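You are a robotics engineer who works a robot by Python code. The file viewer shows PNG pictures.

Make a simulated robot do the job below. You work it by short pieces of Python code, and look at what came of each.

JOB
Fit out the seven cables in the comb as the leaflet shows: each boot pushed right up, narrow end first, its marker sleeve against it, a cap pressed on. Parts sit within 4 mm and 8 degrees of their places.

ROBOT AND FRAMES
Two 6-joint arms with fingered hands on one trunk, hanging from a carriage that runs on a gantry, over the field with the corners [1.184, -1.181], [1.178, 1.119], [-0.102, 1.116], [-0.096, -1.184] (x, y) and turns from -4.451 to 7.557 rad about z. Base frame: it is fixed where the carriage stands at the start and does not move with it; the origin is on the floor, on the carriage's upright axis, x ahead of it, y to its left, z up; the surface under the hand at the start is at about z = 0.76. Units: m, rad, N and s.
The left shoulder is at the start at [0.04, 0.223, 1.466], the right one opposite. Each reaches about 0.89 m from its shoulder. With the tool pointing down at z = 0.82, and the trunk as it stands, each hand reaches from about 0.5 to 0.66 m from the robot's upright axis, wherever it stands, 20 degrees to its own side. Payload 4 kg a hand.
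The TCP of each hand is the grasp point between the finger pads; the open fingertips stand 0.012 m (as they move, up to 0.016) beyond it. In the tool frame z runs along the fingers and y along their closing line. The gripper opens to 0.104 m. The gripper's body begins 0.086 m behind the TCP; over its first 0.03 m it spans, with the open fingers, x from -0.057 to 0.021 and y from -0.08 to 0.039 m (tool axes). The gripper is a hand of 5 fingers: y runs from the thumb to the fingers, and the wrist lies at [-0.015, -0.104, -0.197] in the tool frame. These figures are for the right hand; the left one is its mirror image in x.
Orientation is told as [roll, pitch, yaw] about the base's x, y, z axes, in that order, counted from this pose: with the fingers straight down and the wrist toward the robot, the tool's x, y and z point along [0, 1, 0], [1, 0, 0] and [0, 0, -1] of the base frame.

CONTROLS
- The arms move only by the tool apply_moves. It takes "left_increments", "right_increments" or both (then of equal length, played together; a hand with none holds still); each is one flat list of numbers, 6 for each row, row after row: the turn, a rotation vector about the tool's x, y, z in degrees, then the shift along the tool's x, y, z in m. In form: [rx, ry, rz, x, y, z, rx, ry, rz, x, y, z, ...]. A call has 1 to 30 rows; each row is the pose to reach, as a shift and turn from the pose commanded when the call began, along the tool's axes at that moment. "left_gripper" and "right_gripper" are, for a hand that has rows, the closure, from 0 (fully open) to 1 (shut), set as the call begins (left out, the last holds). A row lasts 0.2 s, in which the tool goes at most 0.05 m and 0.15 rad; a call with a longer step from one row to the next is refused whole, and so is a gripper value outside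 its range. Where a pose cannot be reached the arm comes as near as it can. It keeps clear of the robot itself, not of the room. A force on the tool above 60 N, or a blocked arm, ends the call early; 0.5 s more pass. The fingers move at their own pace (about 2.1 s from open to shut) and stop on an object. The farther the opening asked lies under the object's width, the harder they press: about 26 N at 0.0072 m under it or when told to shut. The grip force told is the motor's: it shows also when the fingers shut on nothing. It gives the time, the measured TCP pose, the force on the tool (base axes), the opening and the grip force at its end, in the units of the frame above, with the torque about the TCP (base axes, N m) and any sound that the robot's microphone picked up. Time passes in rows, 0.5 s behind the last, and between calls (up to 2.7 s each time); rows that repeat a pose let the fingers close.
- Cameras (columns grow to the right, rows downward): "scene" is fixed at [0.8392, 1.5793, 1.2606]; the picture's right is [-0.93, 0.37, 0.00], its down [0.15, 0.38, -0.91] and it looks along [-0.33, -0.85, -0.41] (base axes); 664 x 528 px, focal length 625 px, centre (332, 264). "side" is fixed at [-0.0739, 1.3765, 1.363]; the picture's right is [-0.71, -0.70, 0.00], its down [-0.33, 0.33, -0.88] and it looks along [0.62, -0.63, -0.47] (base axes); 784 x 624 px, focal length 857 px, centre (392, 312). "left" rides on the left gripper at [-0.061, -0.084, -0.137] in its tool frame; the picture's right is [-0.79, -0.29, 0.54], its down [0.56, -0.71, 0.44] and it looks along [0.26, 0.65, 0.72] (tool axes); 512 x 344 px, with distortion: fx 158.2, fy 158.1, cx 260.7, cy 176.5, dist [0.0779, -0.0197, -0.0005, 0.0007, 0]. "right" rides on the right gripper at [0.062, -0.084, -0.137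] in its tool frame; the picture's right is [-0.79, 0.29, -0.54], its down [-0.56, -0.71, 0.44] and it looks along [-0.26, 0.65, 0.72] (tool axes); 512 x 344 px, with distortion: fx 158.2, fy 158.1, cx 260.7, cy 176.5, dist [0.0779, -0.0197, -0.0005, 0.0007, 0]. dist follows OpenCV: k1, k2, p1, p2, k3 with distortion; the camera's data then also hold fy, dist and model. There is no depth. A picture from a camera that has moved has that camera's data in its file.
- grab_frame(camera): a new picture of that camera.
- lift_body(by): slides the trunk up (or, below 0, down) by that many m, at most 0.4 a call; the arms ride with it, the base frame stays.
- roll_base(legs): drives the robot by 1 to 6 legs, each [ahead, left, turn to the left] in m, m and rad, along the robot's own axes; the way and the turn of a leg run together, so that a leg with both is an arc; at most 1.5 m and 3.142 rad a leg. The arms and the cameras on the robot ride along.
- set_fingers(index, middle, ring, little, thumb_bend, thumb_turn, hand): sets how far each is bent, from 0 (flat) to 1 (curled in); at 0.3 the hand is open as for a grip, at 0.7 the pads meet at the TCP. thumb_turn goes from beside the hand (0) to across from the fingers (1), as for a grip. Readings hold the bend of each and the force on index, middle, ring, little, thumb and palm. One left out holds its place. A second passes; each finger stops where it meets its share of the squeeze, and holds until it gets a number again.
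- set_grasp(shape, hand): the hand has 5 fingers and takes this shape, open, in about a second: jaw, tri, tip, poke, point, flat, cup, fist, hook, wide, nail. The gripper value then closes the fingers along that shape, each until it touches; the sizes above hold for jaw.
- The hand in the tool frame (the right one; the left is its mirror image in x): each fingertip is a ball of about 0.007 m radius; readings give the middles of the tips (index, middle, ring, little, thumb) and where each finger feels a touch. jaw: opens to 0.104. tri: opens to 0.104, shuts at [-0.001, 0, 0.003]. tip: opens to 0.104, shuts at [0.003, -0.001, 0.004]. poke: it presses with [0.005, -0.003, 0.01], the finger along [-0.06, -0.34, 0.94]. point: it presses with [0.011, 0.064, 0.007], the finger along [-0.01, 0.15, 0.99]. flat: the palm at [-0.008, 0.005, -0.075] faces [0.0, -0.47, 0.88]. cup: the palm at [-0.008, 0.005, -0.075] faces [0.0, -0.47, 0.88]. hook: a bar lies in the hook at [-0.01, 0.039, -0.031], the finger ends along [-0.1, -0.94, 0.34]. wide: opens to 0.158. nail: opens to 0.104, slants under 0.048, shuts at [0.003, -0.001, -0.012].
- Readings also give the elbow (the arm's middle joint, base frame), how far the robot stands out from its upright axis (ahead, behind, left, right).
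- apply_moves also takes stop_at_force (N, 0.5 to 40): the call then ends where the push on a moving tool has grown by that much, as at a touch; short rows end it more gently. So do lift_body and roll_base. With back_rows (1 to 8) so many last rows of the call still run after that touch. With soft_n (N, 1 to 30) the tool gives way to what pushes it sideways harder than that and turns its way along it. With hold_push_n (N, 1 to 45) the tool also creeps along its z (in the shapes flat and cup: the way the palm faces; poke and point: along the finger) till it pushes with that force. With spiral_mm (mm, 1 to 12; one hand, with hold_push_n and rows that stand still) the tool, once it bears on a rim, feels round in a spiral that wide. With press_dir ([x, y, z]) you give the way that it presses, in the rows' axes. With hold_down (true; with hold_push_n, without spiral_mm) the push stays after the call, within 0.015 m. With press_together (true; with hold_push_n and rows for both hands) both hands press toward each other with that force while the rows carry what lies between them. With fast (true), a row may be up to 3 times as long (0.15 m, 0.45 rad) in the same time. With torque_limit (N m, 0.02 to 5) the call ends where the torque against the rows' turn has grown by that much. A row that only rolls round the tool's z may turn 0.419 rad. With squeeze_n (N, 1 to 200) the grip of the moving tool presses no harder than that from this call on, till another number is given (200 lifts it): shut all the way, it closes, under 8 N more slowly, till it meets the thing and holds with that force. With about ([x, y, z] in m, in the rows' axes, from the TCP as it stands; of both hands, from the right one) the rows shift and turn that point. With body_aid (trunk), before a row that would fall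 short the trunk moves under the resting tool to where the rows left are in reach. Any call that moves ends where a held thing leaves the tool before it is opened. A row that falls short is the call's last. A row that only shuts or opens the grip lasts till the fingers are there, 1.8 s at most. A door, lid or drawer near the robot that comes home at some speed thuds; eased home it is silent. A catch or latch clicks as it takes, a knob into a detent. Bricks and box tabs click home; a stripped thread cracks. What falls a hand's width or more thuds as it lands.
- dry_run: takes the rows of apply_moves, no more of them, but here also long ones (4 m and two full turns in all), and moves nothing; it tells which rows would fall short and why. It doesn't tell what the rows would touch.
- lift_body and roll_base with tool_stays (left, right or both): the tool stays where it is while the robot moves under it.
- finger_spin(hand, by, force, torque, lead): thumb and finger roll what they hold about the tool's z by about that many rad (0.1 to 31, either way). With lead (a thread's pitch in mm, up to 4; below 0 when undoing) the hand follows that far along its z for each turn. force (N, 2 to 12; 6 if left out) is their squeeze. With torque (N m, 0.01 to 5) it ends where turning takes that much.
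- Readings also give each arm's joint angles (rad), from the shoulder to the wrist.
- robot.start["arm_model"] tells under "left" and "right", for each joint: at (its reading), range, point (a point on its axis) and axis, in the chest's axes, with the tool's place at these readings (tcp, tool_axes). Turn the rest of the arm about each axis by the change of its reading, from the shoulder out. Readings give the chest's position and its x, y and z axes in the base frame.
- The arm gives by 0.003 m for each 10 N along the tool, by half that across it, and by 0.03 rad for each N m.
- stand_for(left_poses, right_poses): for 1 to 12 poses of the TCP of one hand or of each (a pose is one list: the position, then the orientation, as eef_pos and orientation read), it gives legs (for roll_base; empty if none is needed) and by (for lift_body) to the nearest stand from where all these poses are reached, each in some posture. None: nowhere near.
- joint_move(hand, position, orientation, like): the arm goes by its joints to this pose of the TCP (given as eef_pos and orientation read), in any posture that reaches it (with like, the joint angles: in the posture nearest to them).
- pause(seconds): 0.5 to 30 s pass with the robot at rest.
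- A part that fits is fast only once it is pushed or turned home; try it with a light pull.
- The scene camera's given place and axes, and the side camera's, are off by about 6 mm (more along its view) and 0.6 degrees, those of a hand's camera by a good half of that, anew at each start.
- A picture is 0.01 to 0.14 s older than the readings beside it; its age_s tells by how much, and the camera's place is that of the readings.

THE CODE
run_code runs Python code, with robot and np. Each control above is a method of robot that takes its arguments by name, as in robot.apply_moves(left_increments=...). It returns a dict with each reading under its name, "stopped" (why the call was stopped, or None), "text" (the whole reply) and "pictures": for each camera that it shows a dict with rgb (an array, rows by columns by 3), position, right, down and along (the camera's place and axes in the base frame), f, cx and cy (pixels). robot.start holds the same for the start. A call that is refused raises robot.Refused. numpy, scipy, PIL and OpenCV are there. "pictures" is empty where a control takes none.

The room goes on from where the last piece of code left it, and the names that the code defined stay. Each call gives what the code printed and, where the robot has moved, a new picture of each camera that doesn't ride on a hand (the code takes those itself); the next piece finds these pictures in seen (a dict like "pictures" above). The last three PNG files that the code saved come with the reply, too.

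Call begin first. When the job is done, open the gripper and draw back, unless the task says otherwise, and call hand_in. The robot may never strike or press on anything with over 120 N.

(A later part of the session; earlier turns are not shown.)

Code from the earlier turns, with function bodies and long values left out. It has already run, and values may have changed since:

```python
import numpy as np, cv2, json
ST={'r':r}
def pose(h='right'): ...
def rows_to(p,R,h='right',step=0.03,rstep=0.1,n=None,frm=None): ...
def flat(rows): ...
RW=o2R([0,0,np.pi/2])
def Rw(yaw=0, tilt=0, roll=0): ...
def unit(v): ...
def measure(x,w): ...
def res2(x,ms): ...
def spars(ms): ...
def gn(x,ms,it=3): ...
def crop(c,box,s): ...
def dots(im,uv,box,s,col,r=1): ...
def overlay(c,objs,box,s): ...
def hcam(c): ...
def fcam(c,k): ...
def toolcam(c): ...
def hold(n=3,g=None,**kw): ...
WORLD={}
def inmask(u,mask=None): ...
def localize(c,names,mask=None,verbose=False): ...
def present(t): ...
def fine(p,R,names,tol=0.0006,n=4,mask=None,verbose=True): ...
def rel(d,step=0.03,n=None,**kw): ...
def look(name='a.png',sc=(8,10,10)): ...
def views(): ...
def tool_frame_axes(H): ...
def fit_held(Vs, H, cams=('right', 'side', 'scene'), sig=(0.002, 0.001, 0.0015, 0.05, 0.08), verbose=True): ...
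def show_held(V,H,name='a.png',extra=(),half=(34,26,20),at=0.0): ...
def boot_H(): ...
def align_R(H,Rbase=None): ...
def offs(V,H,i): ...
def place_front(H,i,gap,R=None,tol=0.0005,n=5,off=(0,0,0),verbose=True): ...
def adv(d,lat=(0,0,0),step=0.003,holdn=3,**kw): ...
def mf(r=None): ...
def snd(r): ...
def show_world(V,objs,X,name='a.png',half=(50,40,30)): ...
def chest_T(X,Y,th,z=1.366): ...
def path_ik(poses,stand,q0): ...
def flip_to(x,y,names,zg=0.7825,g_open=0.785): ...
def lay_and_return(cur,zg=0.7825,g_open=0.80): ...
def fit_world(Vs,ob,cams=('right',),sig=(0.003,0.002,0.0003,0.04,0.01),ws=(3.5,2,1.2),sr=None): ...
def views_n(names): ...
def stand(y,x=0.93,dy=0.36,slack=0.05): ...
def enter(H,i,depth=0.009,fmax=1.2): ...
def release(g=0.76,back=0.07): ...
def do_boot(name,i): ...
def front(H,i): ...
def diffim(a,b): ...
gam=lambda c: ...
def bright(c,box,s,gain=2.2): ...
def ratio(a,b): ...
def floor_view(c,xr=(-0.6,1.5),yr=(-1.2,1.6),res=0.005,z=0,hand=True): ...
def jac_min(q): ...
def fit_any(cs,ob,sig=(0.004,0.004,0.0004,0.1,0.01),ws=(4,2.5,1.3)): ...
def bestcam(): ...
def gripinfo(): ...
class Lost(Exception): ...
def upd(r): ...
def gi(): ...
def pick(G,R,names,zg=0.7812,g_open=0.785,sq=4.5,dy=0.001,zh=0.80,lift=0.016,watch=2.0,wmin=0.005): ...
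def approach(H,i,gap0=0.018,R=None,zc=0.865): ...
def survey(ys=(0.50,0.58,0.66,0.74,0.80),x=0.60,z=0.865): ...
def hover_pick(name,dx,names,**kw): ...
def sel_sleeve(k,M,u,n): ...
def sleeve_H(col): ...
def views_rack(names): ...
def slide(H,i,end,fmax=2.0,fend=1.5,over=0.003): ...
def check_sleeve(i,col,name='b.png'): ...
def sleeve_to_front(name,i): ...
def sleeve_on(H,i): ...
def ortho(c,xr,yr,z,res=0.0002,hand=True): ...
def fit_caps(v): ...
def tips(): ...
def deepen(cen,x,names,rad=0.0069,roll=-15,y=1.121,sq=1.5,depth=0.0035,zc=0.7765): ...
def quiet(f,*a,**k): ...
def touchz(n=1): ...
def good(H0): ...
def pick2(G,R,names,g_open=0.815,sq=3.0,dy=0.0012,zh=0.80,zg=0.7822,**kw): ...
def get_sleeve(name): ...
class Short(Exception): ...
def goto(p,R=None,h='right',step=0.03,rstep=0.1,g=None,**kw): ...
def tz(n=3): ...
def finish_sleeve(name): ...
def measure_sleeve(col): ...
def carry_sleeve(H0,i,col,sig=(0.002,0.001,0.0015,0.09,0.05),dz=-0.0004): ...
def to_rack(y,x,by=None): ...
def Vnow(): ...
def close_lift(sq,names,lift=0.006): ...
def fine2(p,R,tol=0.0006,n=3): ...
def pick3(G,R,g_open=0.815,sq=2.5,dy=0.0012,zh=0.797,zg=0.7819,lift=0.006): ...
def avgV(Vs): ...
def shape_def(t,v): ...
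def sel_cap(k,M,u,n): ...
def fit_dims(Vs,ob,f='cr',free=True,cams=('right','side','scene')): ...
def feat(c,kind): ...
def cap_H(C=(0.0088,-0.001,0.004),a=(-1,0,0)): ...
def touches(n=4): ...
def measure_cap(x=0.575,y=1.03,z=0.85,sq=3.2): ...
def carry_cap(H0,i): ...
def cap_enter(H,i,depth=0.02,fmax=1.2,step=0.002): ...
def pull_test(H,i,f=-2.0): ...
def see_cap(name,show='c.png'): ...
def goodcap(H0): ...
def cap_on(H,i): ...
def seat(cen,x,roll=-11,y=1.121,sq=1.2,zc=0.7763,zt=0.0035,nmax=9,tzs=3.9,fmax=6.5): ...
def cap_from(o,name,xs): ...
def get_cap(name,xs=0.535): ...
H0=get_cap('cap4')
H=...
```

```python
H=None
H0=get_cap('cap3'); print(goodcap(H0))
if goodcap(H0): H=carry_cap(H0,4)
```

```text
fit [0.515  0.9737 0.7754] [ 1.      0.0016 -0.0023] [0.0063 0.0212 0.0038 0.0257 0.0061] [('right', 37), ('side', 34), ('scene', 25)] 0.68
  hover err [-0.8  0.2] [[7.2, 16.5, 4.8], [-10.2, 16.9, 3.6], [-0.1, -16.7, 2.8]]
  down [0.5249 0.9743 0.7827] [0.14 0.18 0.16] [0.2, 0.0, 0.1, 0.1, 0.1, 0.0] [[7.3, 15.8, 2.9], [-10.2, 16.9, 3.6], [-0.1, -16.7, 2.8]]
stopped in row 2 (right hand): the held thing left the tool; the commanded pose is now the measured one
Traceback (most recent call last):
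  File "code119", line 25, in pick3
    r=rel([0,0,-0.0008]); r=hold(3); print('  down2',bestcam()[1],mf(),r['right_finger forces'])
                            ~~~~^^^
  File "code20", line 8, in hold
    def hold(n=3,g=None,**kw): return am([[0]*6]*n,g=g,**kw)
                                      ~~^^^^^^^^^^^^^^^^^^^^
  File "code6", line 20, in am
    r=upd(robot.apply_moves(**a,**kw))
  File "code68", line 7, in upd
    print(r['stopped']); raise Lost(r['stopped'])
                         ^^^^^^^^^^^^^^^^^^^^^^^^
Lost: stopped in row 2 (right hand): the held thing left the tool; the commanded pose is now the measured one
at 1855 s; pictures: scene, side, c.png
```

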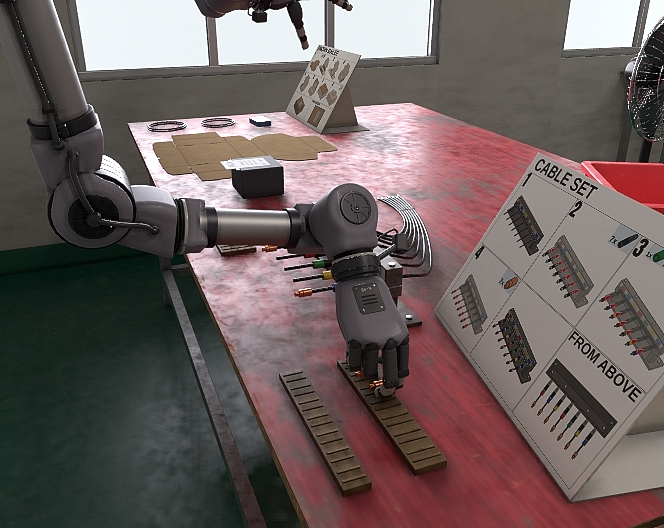

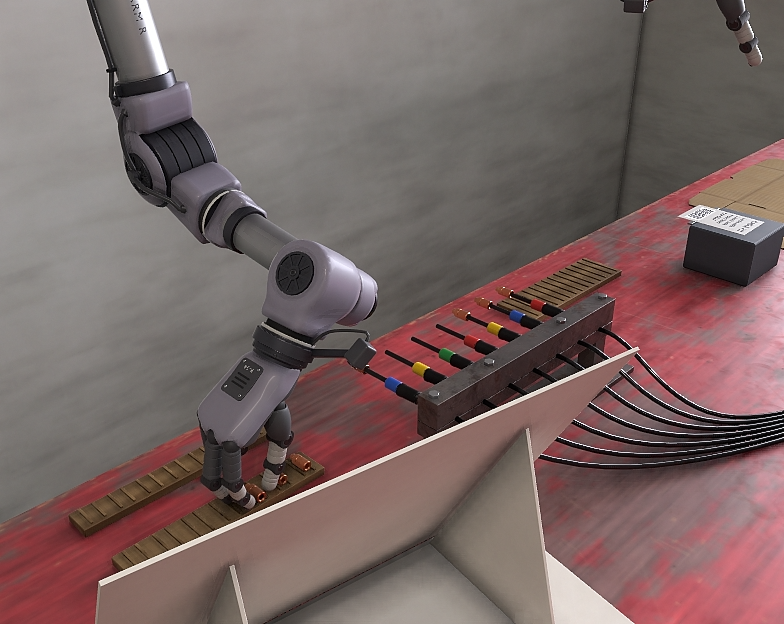

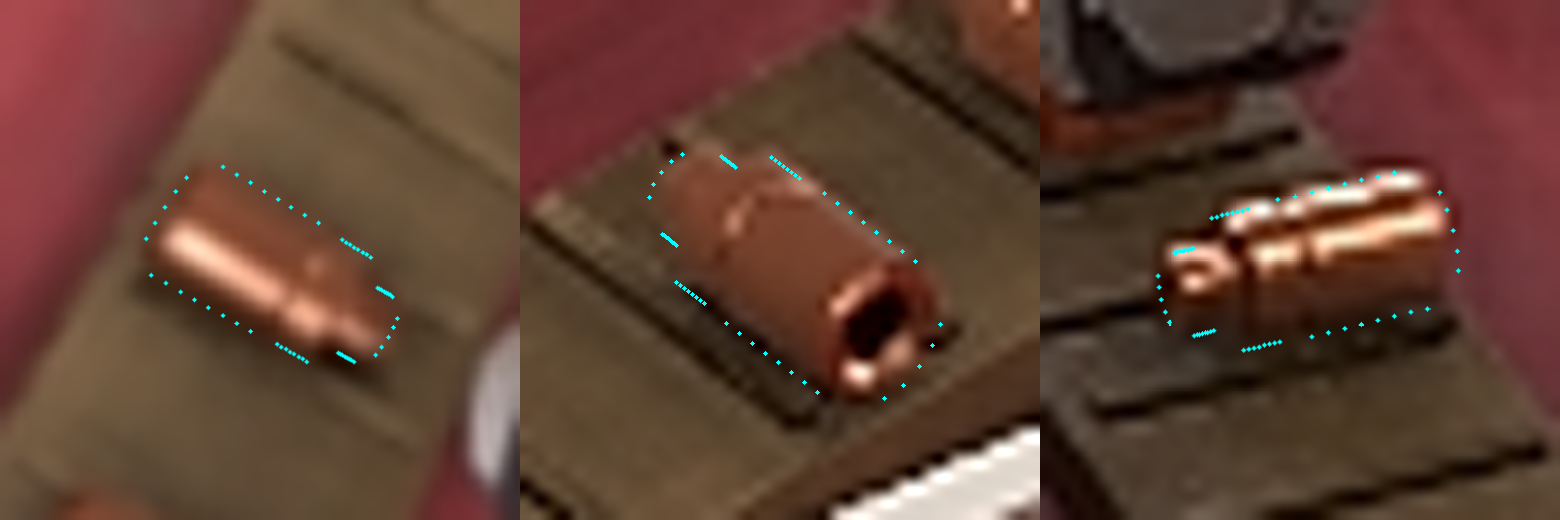

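```python
r=robot.apply_moves(right_increments=[0]*18); ST['r']=r; gripinfo(); print(mf(),bestcam()[1],tips()); look('a.png')
```

```text
t 1856.0 w 0.0176 gf 0.2 [1.1, 0.9, 0.0, 0.0, 0.2, 0.0] [[11.1, 18.2, 11.6], [-9.1, 13.9, 11.8], None, None, None] None []
[ 0.17 -0.57  2.36] [0.5227 0.975  0.7823] [[7.2, 16.5, 3.2], [-10.2, 16.9, 3.6], [0.3, -16.7, 3.3]]
at 1856 s; pictures: scene, side, a.png
```

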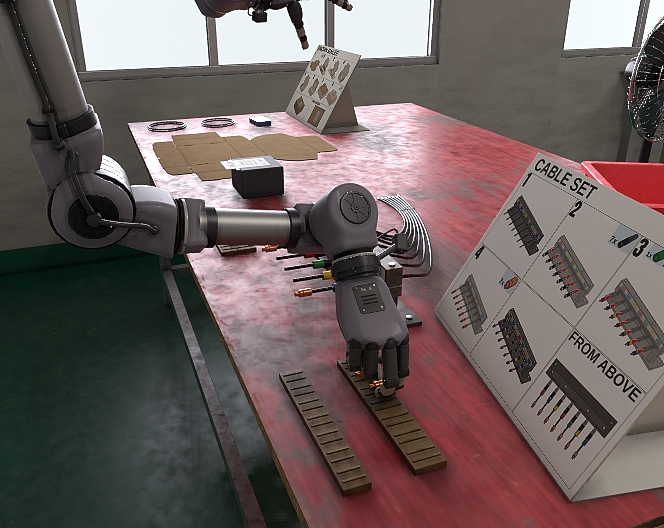

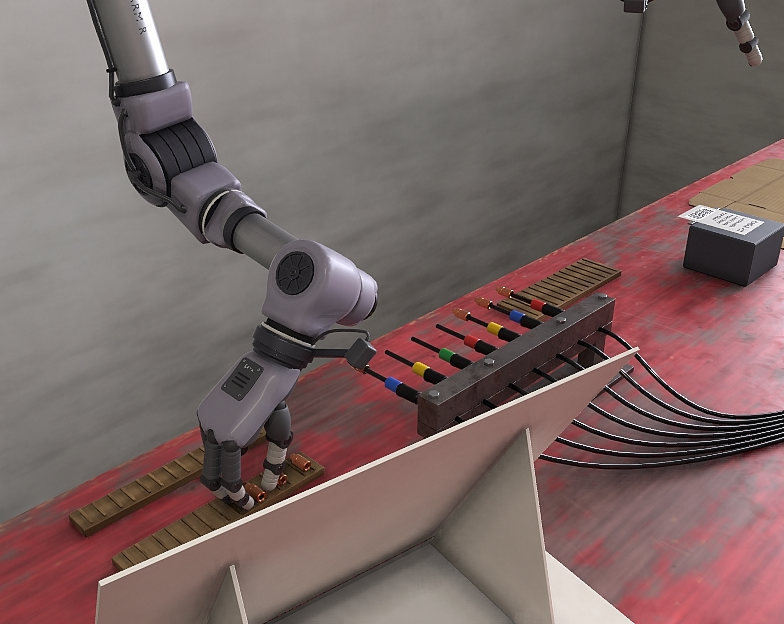

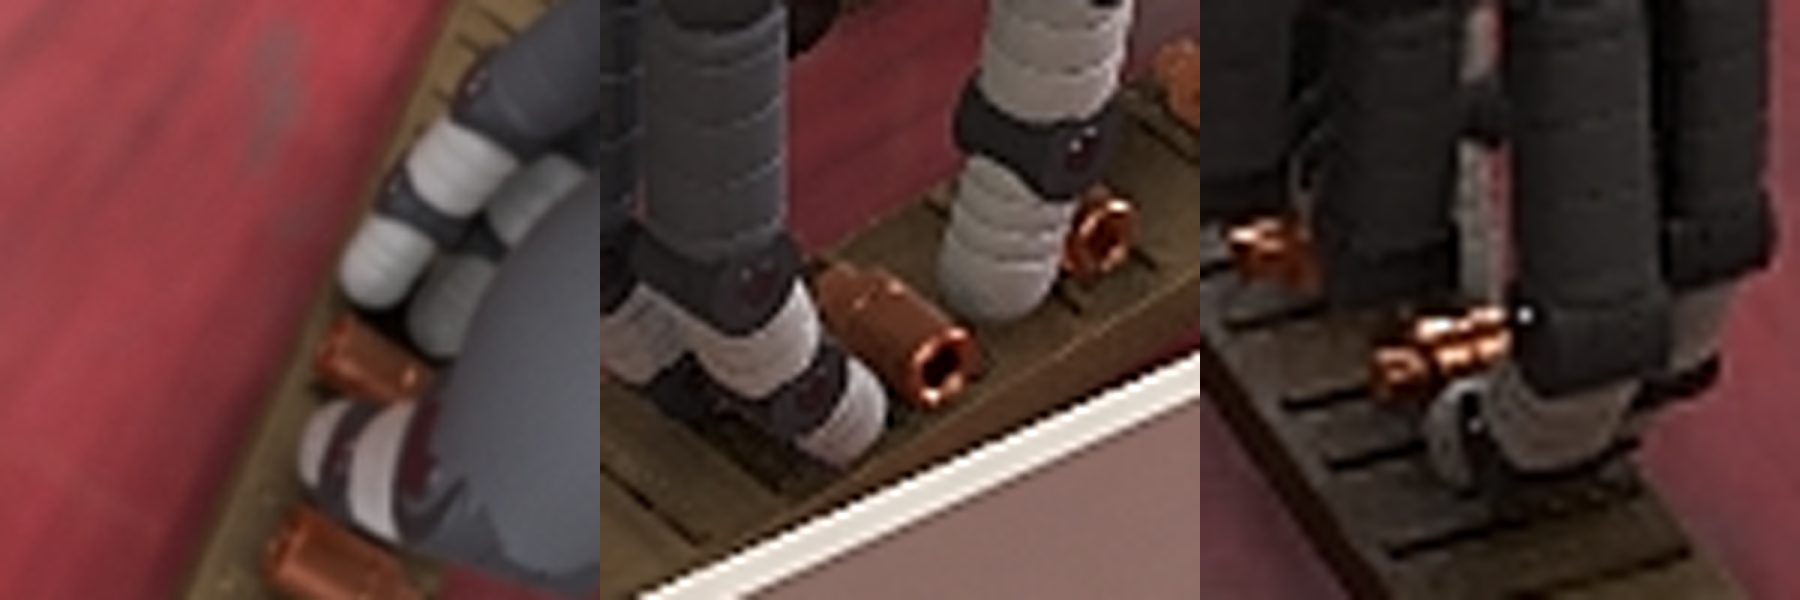

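```python
r=robot.apply_moves(right_increments=flat([[0,0,0,0,0,-0.002*k] for k in range(1,6)])); ST['r']=r; print(r['stopped'])
def pick3(G,R,g_open=0.815,sq=2.5,dy=0.0012,zh=0.797,zg=0.7819,lift=0.006):
    side=R@np.array([0,1,0.]); side[2]=0; side=unit(side)
    T=np.array([G[0],G[1],0])+dy*side-(R@np.array([0,0,0.004]))*[1,1,0]
    if np.linalg.norm(pose()[0][:2]-T[:2])>0.01: goto([T[0],T[1],max(pose()[0][2],0.82)],R,g=g_open)
    goto([T[0],T[1],zh],R,step=0.015,g=g_open); hold(4)
    cur=fine2([T[0],T[1],zh],R)
    d=np.array([T[0],T[1],zg])-cur[0]; print('  hover err',(d[:2]*1000).round(1),tips())
    r=rel([0.5*d[0],0.5*d[1],d[2]],step=0.003,stop_at_force=3.0); r=hold(3)
    pm=bestcam()[1]; print('  down',pm,mf(),r['right_finger forces'],tips())
    if pm[2]>zg+0.002 or max(r['right_finger forces'])>6: print('  NOT DOWN'); return False
    if mf()[2]<0.5 and max(r['right_finger forces'])<0.3 and pm[2]>zg+0.0006:
        r=rel([0,0,-0.0008]); r=hold(3); print('  down2',bestcam()[1],mf(),r['right_finger forces'])
    return close_lift(sq,None,lift)
H=None
H0=cap_from(dict(C=np.array([0.515,0.9737,0.7754]),a=np.array([1.,0,0])),'cap3',0.535); print(goodcap(H0))
if goodcap(H0): H=carry_cap(H0,4)
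```

```text
None
  hover err [0.2 0.4] [[7.2, 16.5, 3.2], [-10.2, 16.9, 3.6], [0.3, -16.7, 3.3]]
  down [0.523  0.9752 0.7824] [0.27 0.31 1.18] [0.9, 0.1, 0.0, 0.1, 0.0, 0.0] [[7.2, 16.5, 3.3], [-10.2, 16.9, 3.6], [0.3, -16.7, 3.3]]
  t 1865.9 w 0.0086 gf 2.5 [1.9, 2.6, 0.0, 0.1, 2.4, 0.0] [[5.7, 5.4, 5.2], [-10.3, 6.9, 8.8], None, None, [0.1, -6.1, 4.1]] None []
  shut [0.523  0.9754 0.7823] [-0.23  0.79  0.96] [[5.8, 10.6, 4.3], [-9.5, 11.6, 4.1], [0.2, -12.1, 3.9]]
  t 1867.5 w 0.0091 gf 2.3 [1.3, 0.7, 0.0, 0.1, 2.1, 0.0] [[5.6, 5.0, 4.9], [-9.9, 5.4, 5.3], None, None, [-0.8, -6.1, 3.9]] None []
  seat 0 [0.5355 1.1226 0.7792] [-0.47 -0.36  0.84] touch z 4.6 [1.2, 0.4, 0.0, 0.0, 1.8, 0.0]
  seat 1 [0.5354 1.1226 0.7787] [-0.23 -0.24  2.  ] touch z 4.6 [1.2, 0.4, 0.0, 0.0, 2.3, 0.0]
  seat 2 [0.5349 1.1213 0.7765] [ 0.04 -0.27  2.45] touch z 4.1 [0.8, 0.7, 0.0, 0.1, 2.8, 0.0]
  seat 3 [0.5347 1.1214 0.7762] [ 0.05 -0.76  2.41] touch z 4.1 [0.8, 0.6, 0.0, 0.0, 2.8, 0.1]
  t 1881.9 w 0.0064 gf 1.9 [1.1, 0.8, 0.0, 0.0, 1.9, 0.1] [[5.9, 5.3, 4.2], [-10.0, 5.1, 4.2], None, None, [-0.9, -7.3, 3.9]] None []
  touch z 4.01
  t 1886.9 w 0.0082 gf 3.5 [1.6, 1.5, 0.0, 0.0, 3.1, 0.1] [[7.0, 5.0, 4.6], [-10.2, 4.2, 4.7], None, None, [0.0, -7.1, 3.5]] None []
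  touches [[6.0, 5.1, 4.2], [-10.0, 5.1, 3.9], [-1.0, -7.2, 4.1]]
  held C [ 8.2641 -1.6969  4.5413] a [-0.9993  0.0069 -0.0367] grip [-0.7296 -1.6352  4.2112] n [('right', 7), ('side', 16), ('scene', 13)] med 0.33 sd [ 0.2715  0.1821  0.2546 26.7388 26.1201]
True
  t 1894.6 w 0.0068 gf 2.1 [1.6, 1.7, 0.0, 0.0, 3.3, 0.0] [[6.6, 4.8, 4.0], [-9.5, 3.5, 4.2], None, None, [0.2, -7.2, 4.4]] None []
  held C [ 8.0823 -1.8491  4.6431] a [-0.9994  0.0057 -0.0341] grip [-0.9123 -1.7979  4.3364] n [('right', 8), ('side', 5)] med 0.42 sd [ 0.3236  0.2717  0.3849 27.476  28.5766]
(np.float64(0.0032166963807198712), array([-0.    , -0.0001, -0.0004]), array([ 0.0001, -0.0074,  0.0543]))
at 1895 s; pictures: scene, side, a.png, b.png
```

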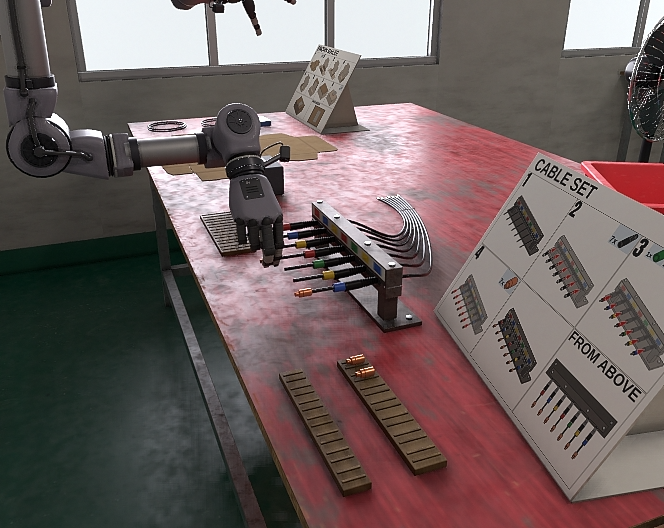

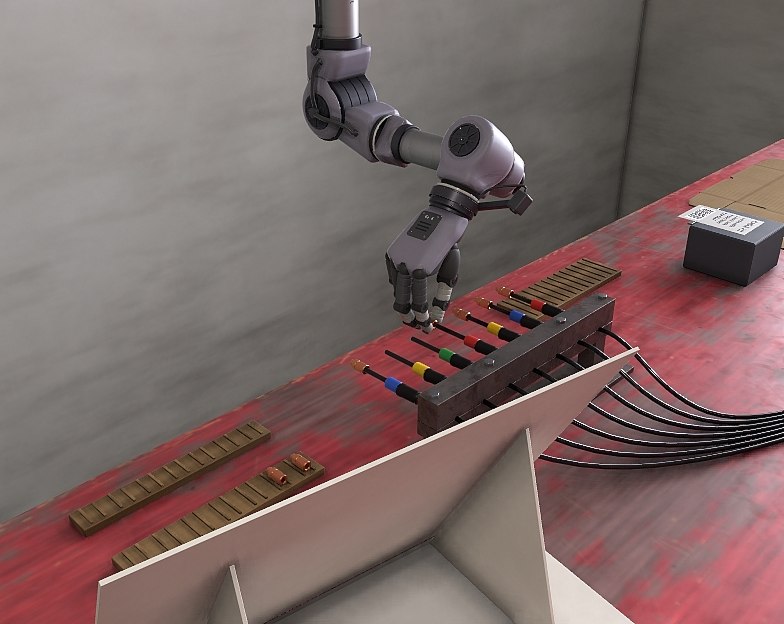

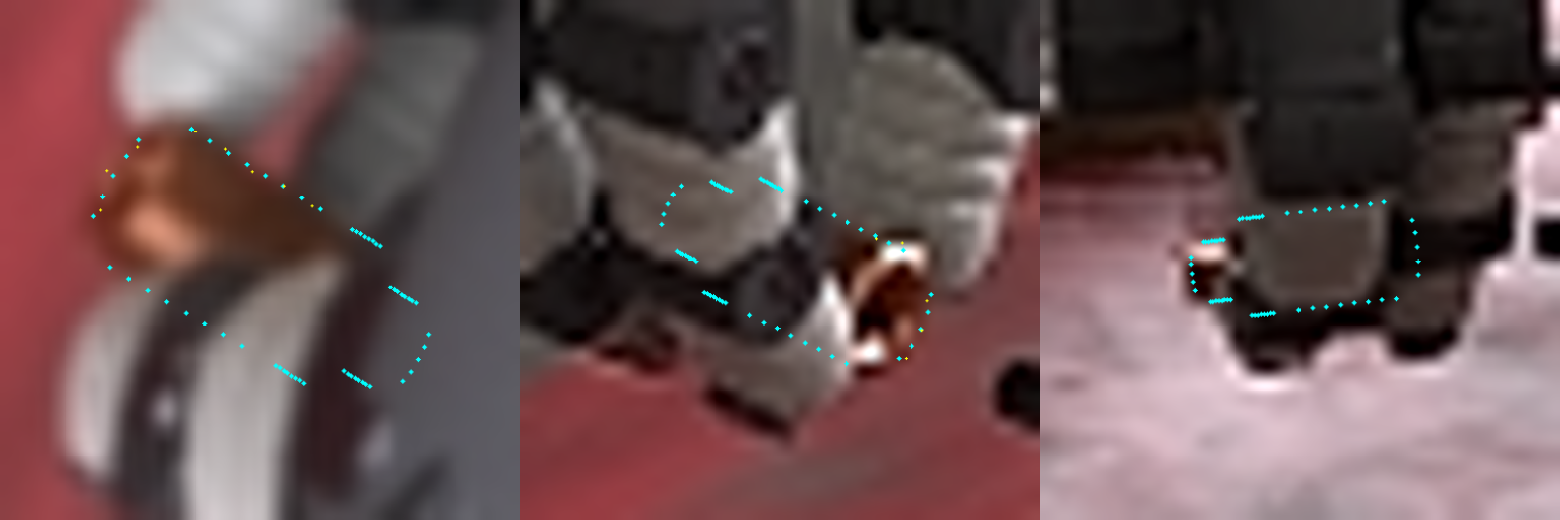

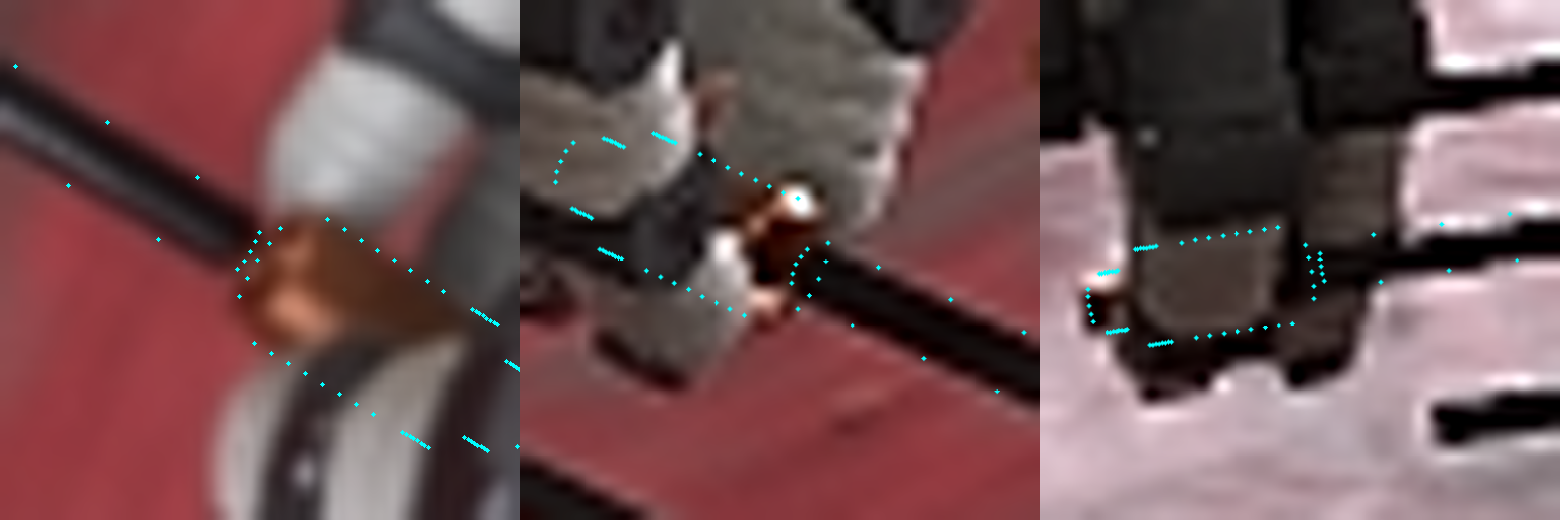

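```python
print(cap_on(H,4))
```

```text
in 2.1 [-0.2 -0.4] [-0.06 -0.08  0.18] [1.5, 1.5, 0.0, 0.0, 3.2, 0.0]
  in 0.4 [-0.4 -0.3] [-0.44 -0.1  -0.44] [1.6, 1.6, 0.0, 0.0, 3.1, 0.0]
  in -1.3 [-0.5 -0.6] [0.23 0.33 0.03] [1.7, 1.7, 0.2, 0.0, 3.2, 0.0]
  in -3.4 [0.1 0.2] [-0.12 -0.28 -0.16] [1.4, 1.5, 0.0, 0.1, 3.3, 0.1]
  in -6.2 [-0.  -0.1] [ 0.01 -0.28 -0.24] [1.6, 1.7, 0.0, 0.0, 3.1, 0.0]
  in -8.4 [0.3 0. ] [ 0.   -0.6  -0.17] [1.4, 1.6, 0.0, 0.0, 3.3, 0.1]
  in -10.6 [ 0.4 -0.2] [ 0.72 -0.51  0.15] [1.5, 1.5, 0.0, 0.1, 3.5, 0.1]
  in -13.0 [ 0.2 -0. ] [0.42 0.12 0.19] [1.6, 1.7, 0.0, 0.0, 3.1, 0.1]
  in -14.4 [ 0.2 -0.4] [ 2.58 -0.1   1.11] [1.6, 2.0, 0.0, 0.0, 3.7, 0.1]
  t 1908.0 w 0.005 gf 18.9 [8.6, 9.2, 0.0, 0.0, 18.6, 0.1] [[5.9, 4.4, 4.5], [-10.5, 4.6, 3.2], None, None, [-0.1, -6.9, 3.4]] None []
  press -14.7 [ 0.1 -0.9] [ 5.14 -2.13  1.78] [8.3, 9.1, 0.0, 0.0, 19.6, 0.0]
  press -15.0 [ 0.  -0.6] [ 6.9  -1.32  0.74] [8.4, 9.6, 0.1, 0.0, 19.3, 0.1]
  press -15.3 [ 0.  -0.7] [ 7.72 -1.41  1.26] [8.2, 9.8, 0.1, 0.1, 19.5, 0.1]
  SOUND [('heard', 'snap')]
  press -15.6 [ 0.1 -0.8] [ 9.83 -0.29  1.26] [7.9, 11.2, 0.0, 0.0, 19.4, 0.0]
  pull -14.9 [ 0.  -0.8] [5.88 0.09 0.05] []
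  pull -14.0 [-0.1 -0.4] [ 2.37 -0.06 -1.03] []
  pull -13.3 [-0.  -0.3] [-0.89 -0.74 -0.51] []
  pull -13.1 [ 0.  -0.4] [-2.54 -1.38 -0.37] []
True
at 1922 s; pictures: scene, side, c.png
```

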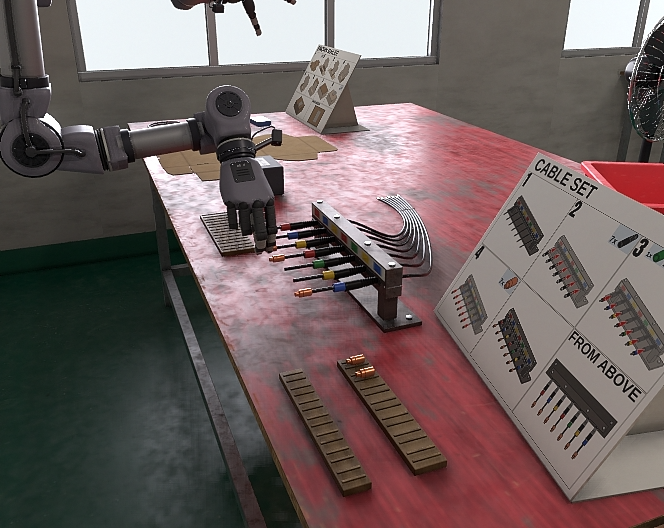

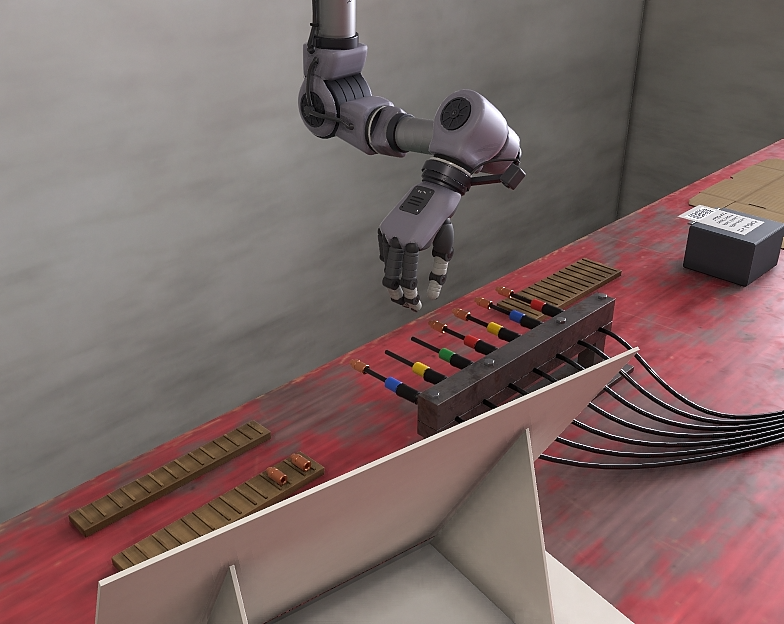

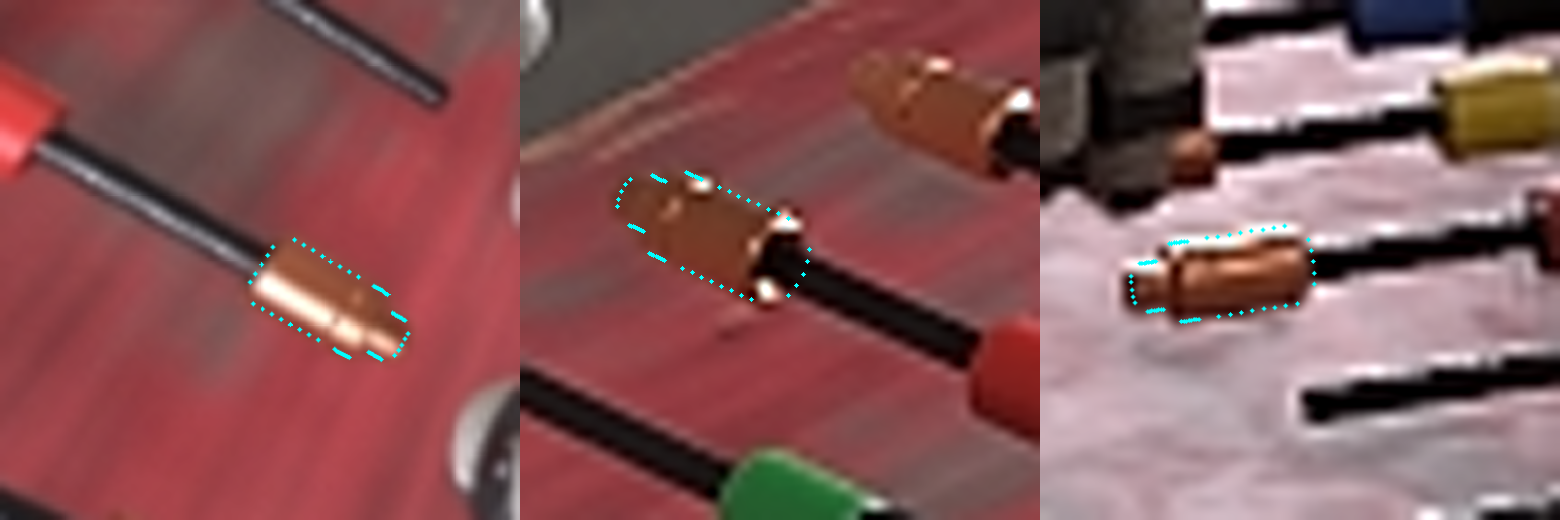

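```python
def get_cap(name,xs=0.535):
    b=WORLD[name]; to_rack(b['C'][1],b['C'][0]+0.03)
    o=see_cap(name)
    if np.linalg.norm(o['C']-b['C'])>0.003 or abs(o['a'][1])>0.08: print('cap not as expected'); return None
    T=np.array([b['C'][0]+0.009,b['C'][1],0.782]); y0=T[1]
    rows=rows_to(T,RW,step=0.03)+[rows_to([xs,y0+(1.125-y0)*w,0.785],Rw(0,0,-14*w),n=1)[0] for w in (0.2,0.4,0.6,0.8,1)]
    txt=robot.dry_run(right_increments=flat(rows))['text']
    if not txt.startswith('every row'): print(txt[:400]); return None
    return cap_from(o,name,xs)
H=None
H0=get_cap('cap2'); print(goodcap(H0))
if goodcap(H0): H=carry_cap(H0,5)
```

```text
fit [0.521  0.9401 0.775 ] [ 0.9997  0.0162 -0.018 ] [0.0063 0.0212 0.0038 0.0257 0.0061] [('right', 36), ('side', 31), ('scene', 30)] 0.55
  hover err [0.  0.1] [[6.8, 16.2, 3.9], [-9.3, 15.9, 4.1], [-0.3, -17.3, 3.1]]
  down [0.5302 0.9409 0.7827] [ 0.16 -0.31  0.88] [2.0, 0.0, 0.0, 0.0, 0.0, 0.1] [[7.2, 16.3, 4.3], [-9.3, 15.9, 4.1], [-0.3, -17.3, 3.1]]
  t 1937.7 w 0.0063 gf 2.2 [2.6, 1.9, 0.1, 0.1, 3.0, 0.0] [[5.2, 4.7, 5.9], [-9.9, 7.2, 8.5], None, None, [0.3, -6.8, 4.8]] None []
  shut [0.5299 0.9421 0.7832] [-0.12  1.4   2.35] [[6.7, 10.4, 3.9], [-10.1, 10.7, 3.5], [-0.1, -12.0, 2.9]]
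  t 1939.2 w 0.0063 gf 1.9 [1.7, 0.9, 0.1, 0.0, 2.7, 0.0] [[6.1, 4.3, 5.5], [-9.9, 4.0, 4.4], None, None, [0.3, -7.9, 5.5]] None []
  seat 0 [0.5341 1.1221 0.7777] [1.06 0.19 3.18] touch z 4.8 [1.4, 1.0, 0.0, 0.0, 3.0, 0.1]
  seat 1 [0.5341 1.1221 0.7777] [0.92 0.25 3.11] touch z 5.1 [1.4, 1.0, 0.0, 0.0, 3.0, 0.1]
  seat 2 [0.5343 1.1219 0.7772] [0.12 0.61 3.69] touch z 4.6 [1.5, 1.2, 0.0, 0.0, 3.4, 0.0]
  seat 3 [0.5354 1.1212 0.7746] [-0.12 -0.45  2.74] touch z 4.0 [0.9, 1.0, 0.0, 0.0, 3.4, 0.1]
  t 1954.2 w 0.0073 gf 2.2 [1.7, 1.0, 0.1, 0.0, 2.9, 0.0] [[5.3, 4.4, 3.9], [-10.1, 4.3, 4.9], None, None, [0.5, -6.5, 3.7]] None []
  touch z 4.19
  t 1958.9 w 0.0067 gf 3.7 [2.3, 1.6, 0.0, 0.1, 3.9, 0.0] [[6.4, 5.2, 4.0], [-10.4, 4.2, 4.4], None, None, [0.1, -6.9, 3.1]] None []
  touches [[6.0, 5.6, 4.2], [-9.9, 4.8, 4.2], [-0.4, -7.0, 3.0]]
  held C [ 8.8488 -1.4001  4.8342] a [-0.9995 -0.0247 -0.0214] grip [-0.1464 -1.6227  4.6414] n [('right', 6), ('side', 15), ('scene', 12)] med 0.26 sd [ 0.2761  0.2009  0.2815 26.0717 24.5238]
True
  t 1966.9 w 0.0063 gf 3.0 [2.0, 1.9, 0.1, 0.0, 3.9, 0.1] [[6.1, 5.3, 3.1], [-10.7, 5.4, 3.9], None, None, [0.8, -7.2, 2.3]] None []
  held C [ 8.398  -1.4147  4.4931] a [-0.9996 -0.0179 -0.0222] grip [-0.5983 -1.5762  4.2935] n [('right', 8), ('side', 5)] med 0.37 sd [ 0.3209  0.2875  0.4043 28.242  28.7181]
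(np.float64(0.003153515296904931), array([-0.    ,  0.    , -0.0002]), array([ 0.0001, -0.0155,  0.0152]))
at 1969 s; pictures: scene, side, c.png, a.png, b.png
```

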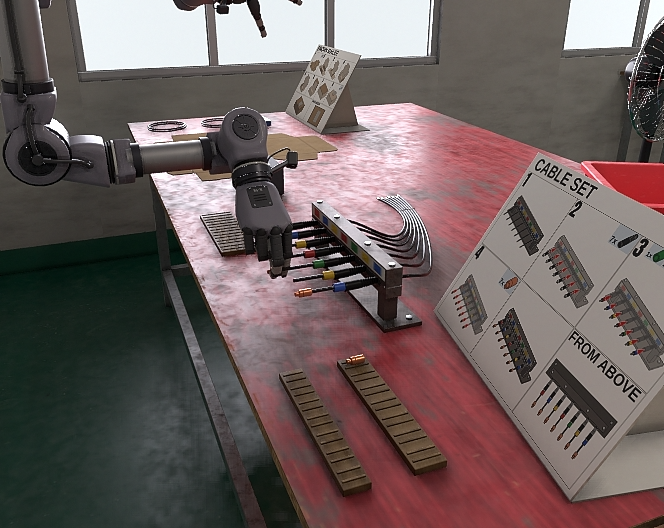

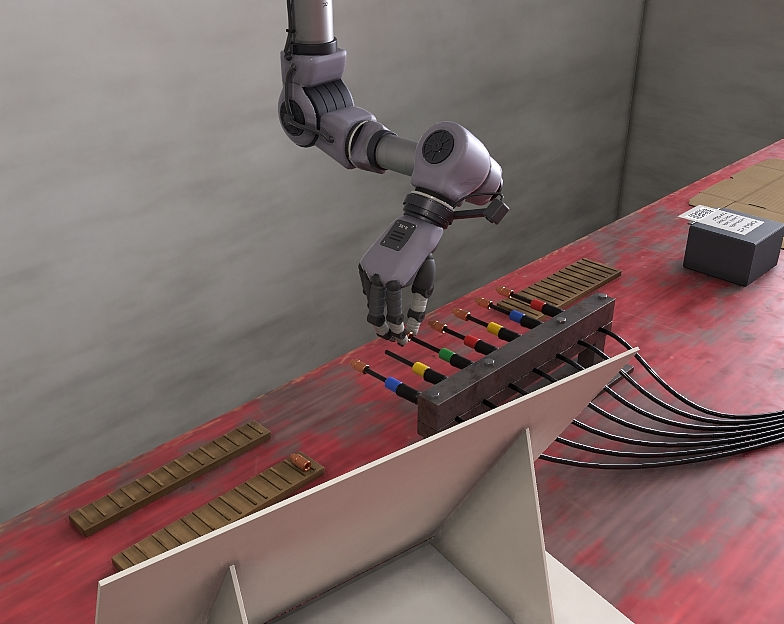

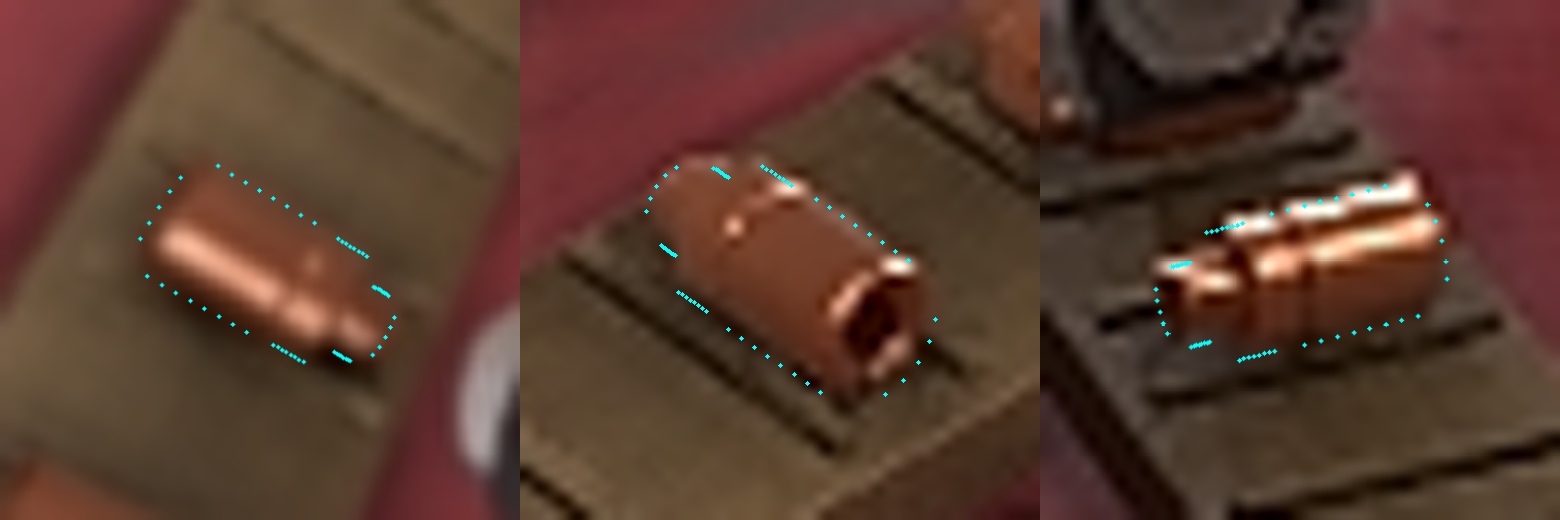

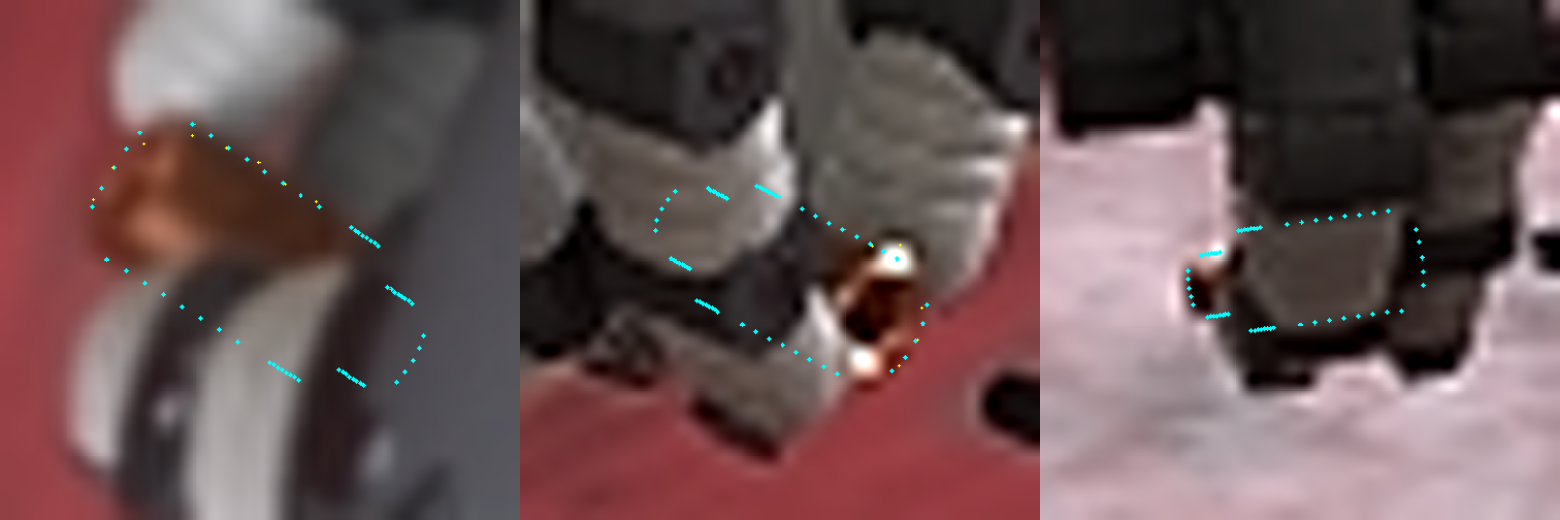

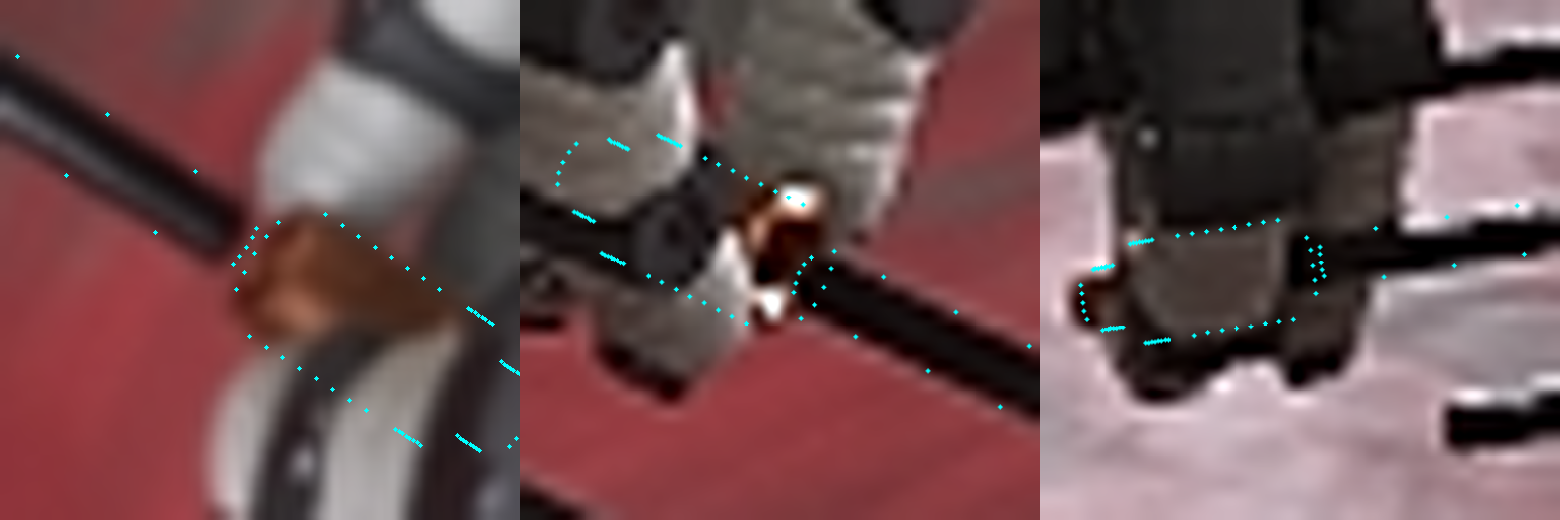

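```python
H['C'][2]-=0.0004; H['C'][1]+=0.0002
place_front(H,5,0.003,R=align_R(H),verbose=False,n=3,tol=0.00045)
print(cap_on(H,5))
```

```text
in 2.0 [0.2 0. ] [-0.2  -0.04 -0.01] [2.5, 1.4, 0.0, 0.1, 3.9, 0.1]
  in -0.2 [0.4 0.5] [ 0.06 -0.08 -0.16] [2.4, 1.5, 0.0, 0.1, 3.8, 0.0]
  in -2.2 [0.4 0.3] [-0.02  0.08  0.02] [2.4, 1.3, 0.0, 0.1, 3.9, 0.0]
  in -5.2 [0.3 0.7] [ 0.31  0.   -0.95] [2.1, 1.7, 0.0, 0.1, 3.9, 0.0]
  in -6.7 [-0.2  0.2] [ 0.35  0.38 -0.5 ] [2.7, 1.7, 0.0, 0.0, 3.8, 0.1]
  in -8.7 [ 0.1 -0. ] [ 0.39  0.29 -0.26] [2.5, 1.7, 0.1, 0.0, 3.9, 0.0]
  in -10.8 [-0.3 -0. ] [-0.08  0.16 -0.54] [3.1, 1.4, 0.0, 0.1, 3.9, 0.0]
  in -13.3 [-0.1  0.2] [ 0.71  0.56 -0.44] [2.9, 1.4, 0.0, 0.1, 3.4, 0.1]
  in -14.2 [-0.1  0.4] [ 2.49  1.   -0.97] [2.9, 1.4, 0.0, 0.0, 3.3, 0.0]
  t 1981.4 w 0.0044 gf 18.7 [10.1, 7.9, 0.0, 0.1, 17.8, 0.0] [[6.3, 5.4, 3.8], [-9.8, 5.8, 3.7], None, None, [-0.8, -5.9, 2.9]] None []
  press -14.6 [-0.4 -0.3] [ 6.16 -0.6   0.84] [10.8, 8.3, 0.0, 0.1, 19.5, 0.1]
  press -14.9 [-0.3 -0.3] [ 7.85 -0.69  0.81] [10.6, 8.2, 0.0, 0.1, 19.5, 0.1]
  press -15.1 [-0.4 -0.2] [8.12 0.77 0.37] [10.8, 8.8, 0.0, 0.1, 19.3, 0.1]
  SOUND [('heard', 'snap')]
  press -15.5 [-0.5 -0.4] [9.98 0.   1.66] [10.8, 8.6, 0.1, 0.0, 19.7, 0.1]
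  pull -14.5 [-0.4 -0.2] [7.07 0.15 0.89] []
  pull -13.9 [-0.5  0.1] [ 3.9   1.44 -0.77] []
  pull -13.0 [-0.4  0.1] [-0.84  1.16 -2.61] []
  pull -12.9 [-0.4 -0. ] [-2.01  0.62 -1.47] []
True
at 1995 s; pictures: scene, side, c.png
```

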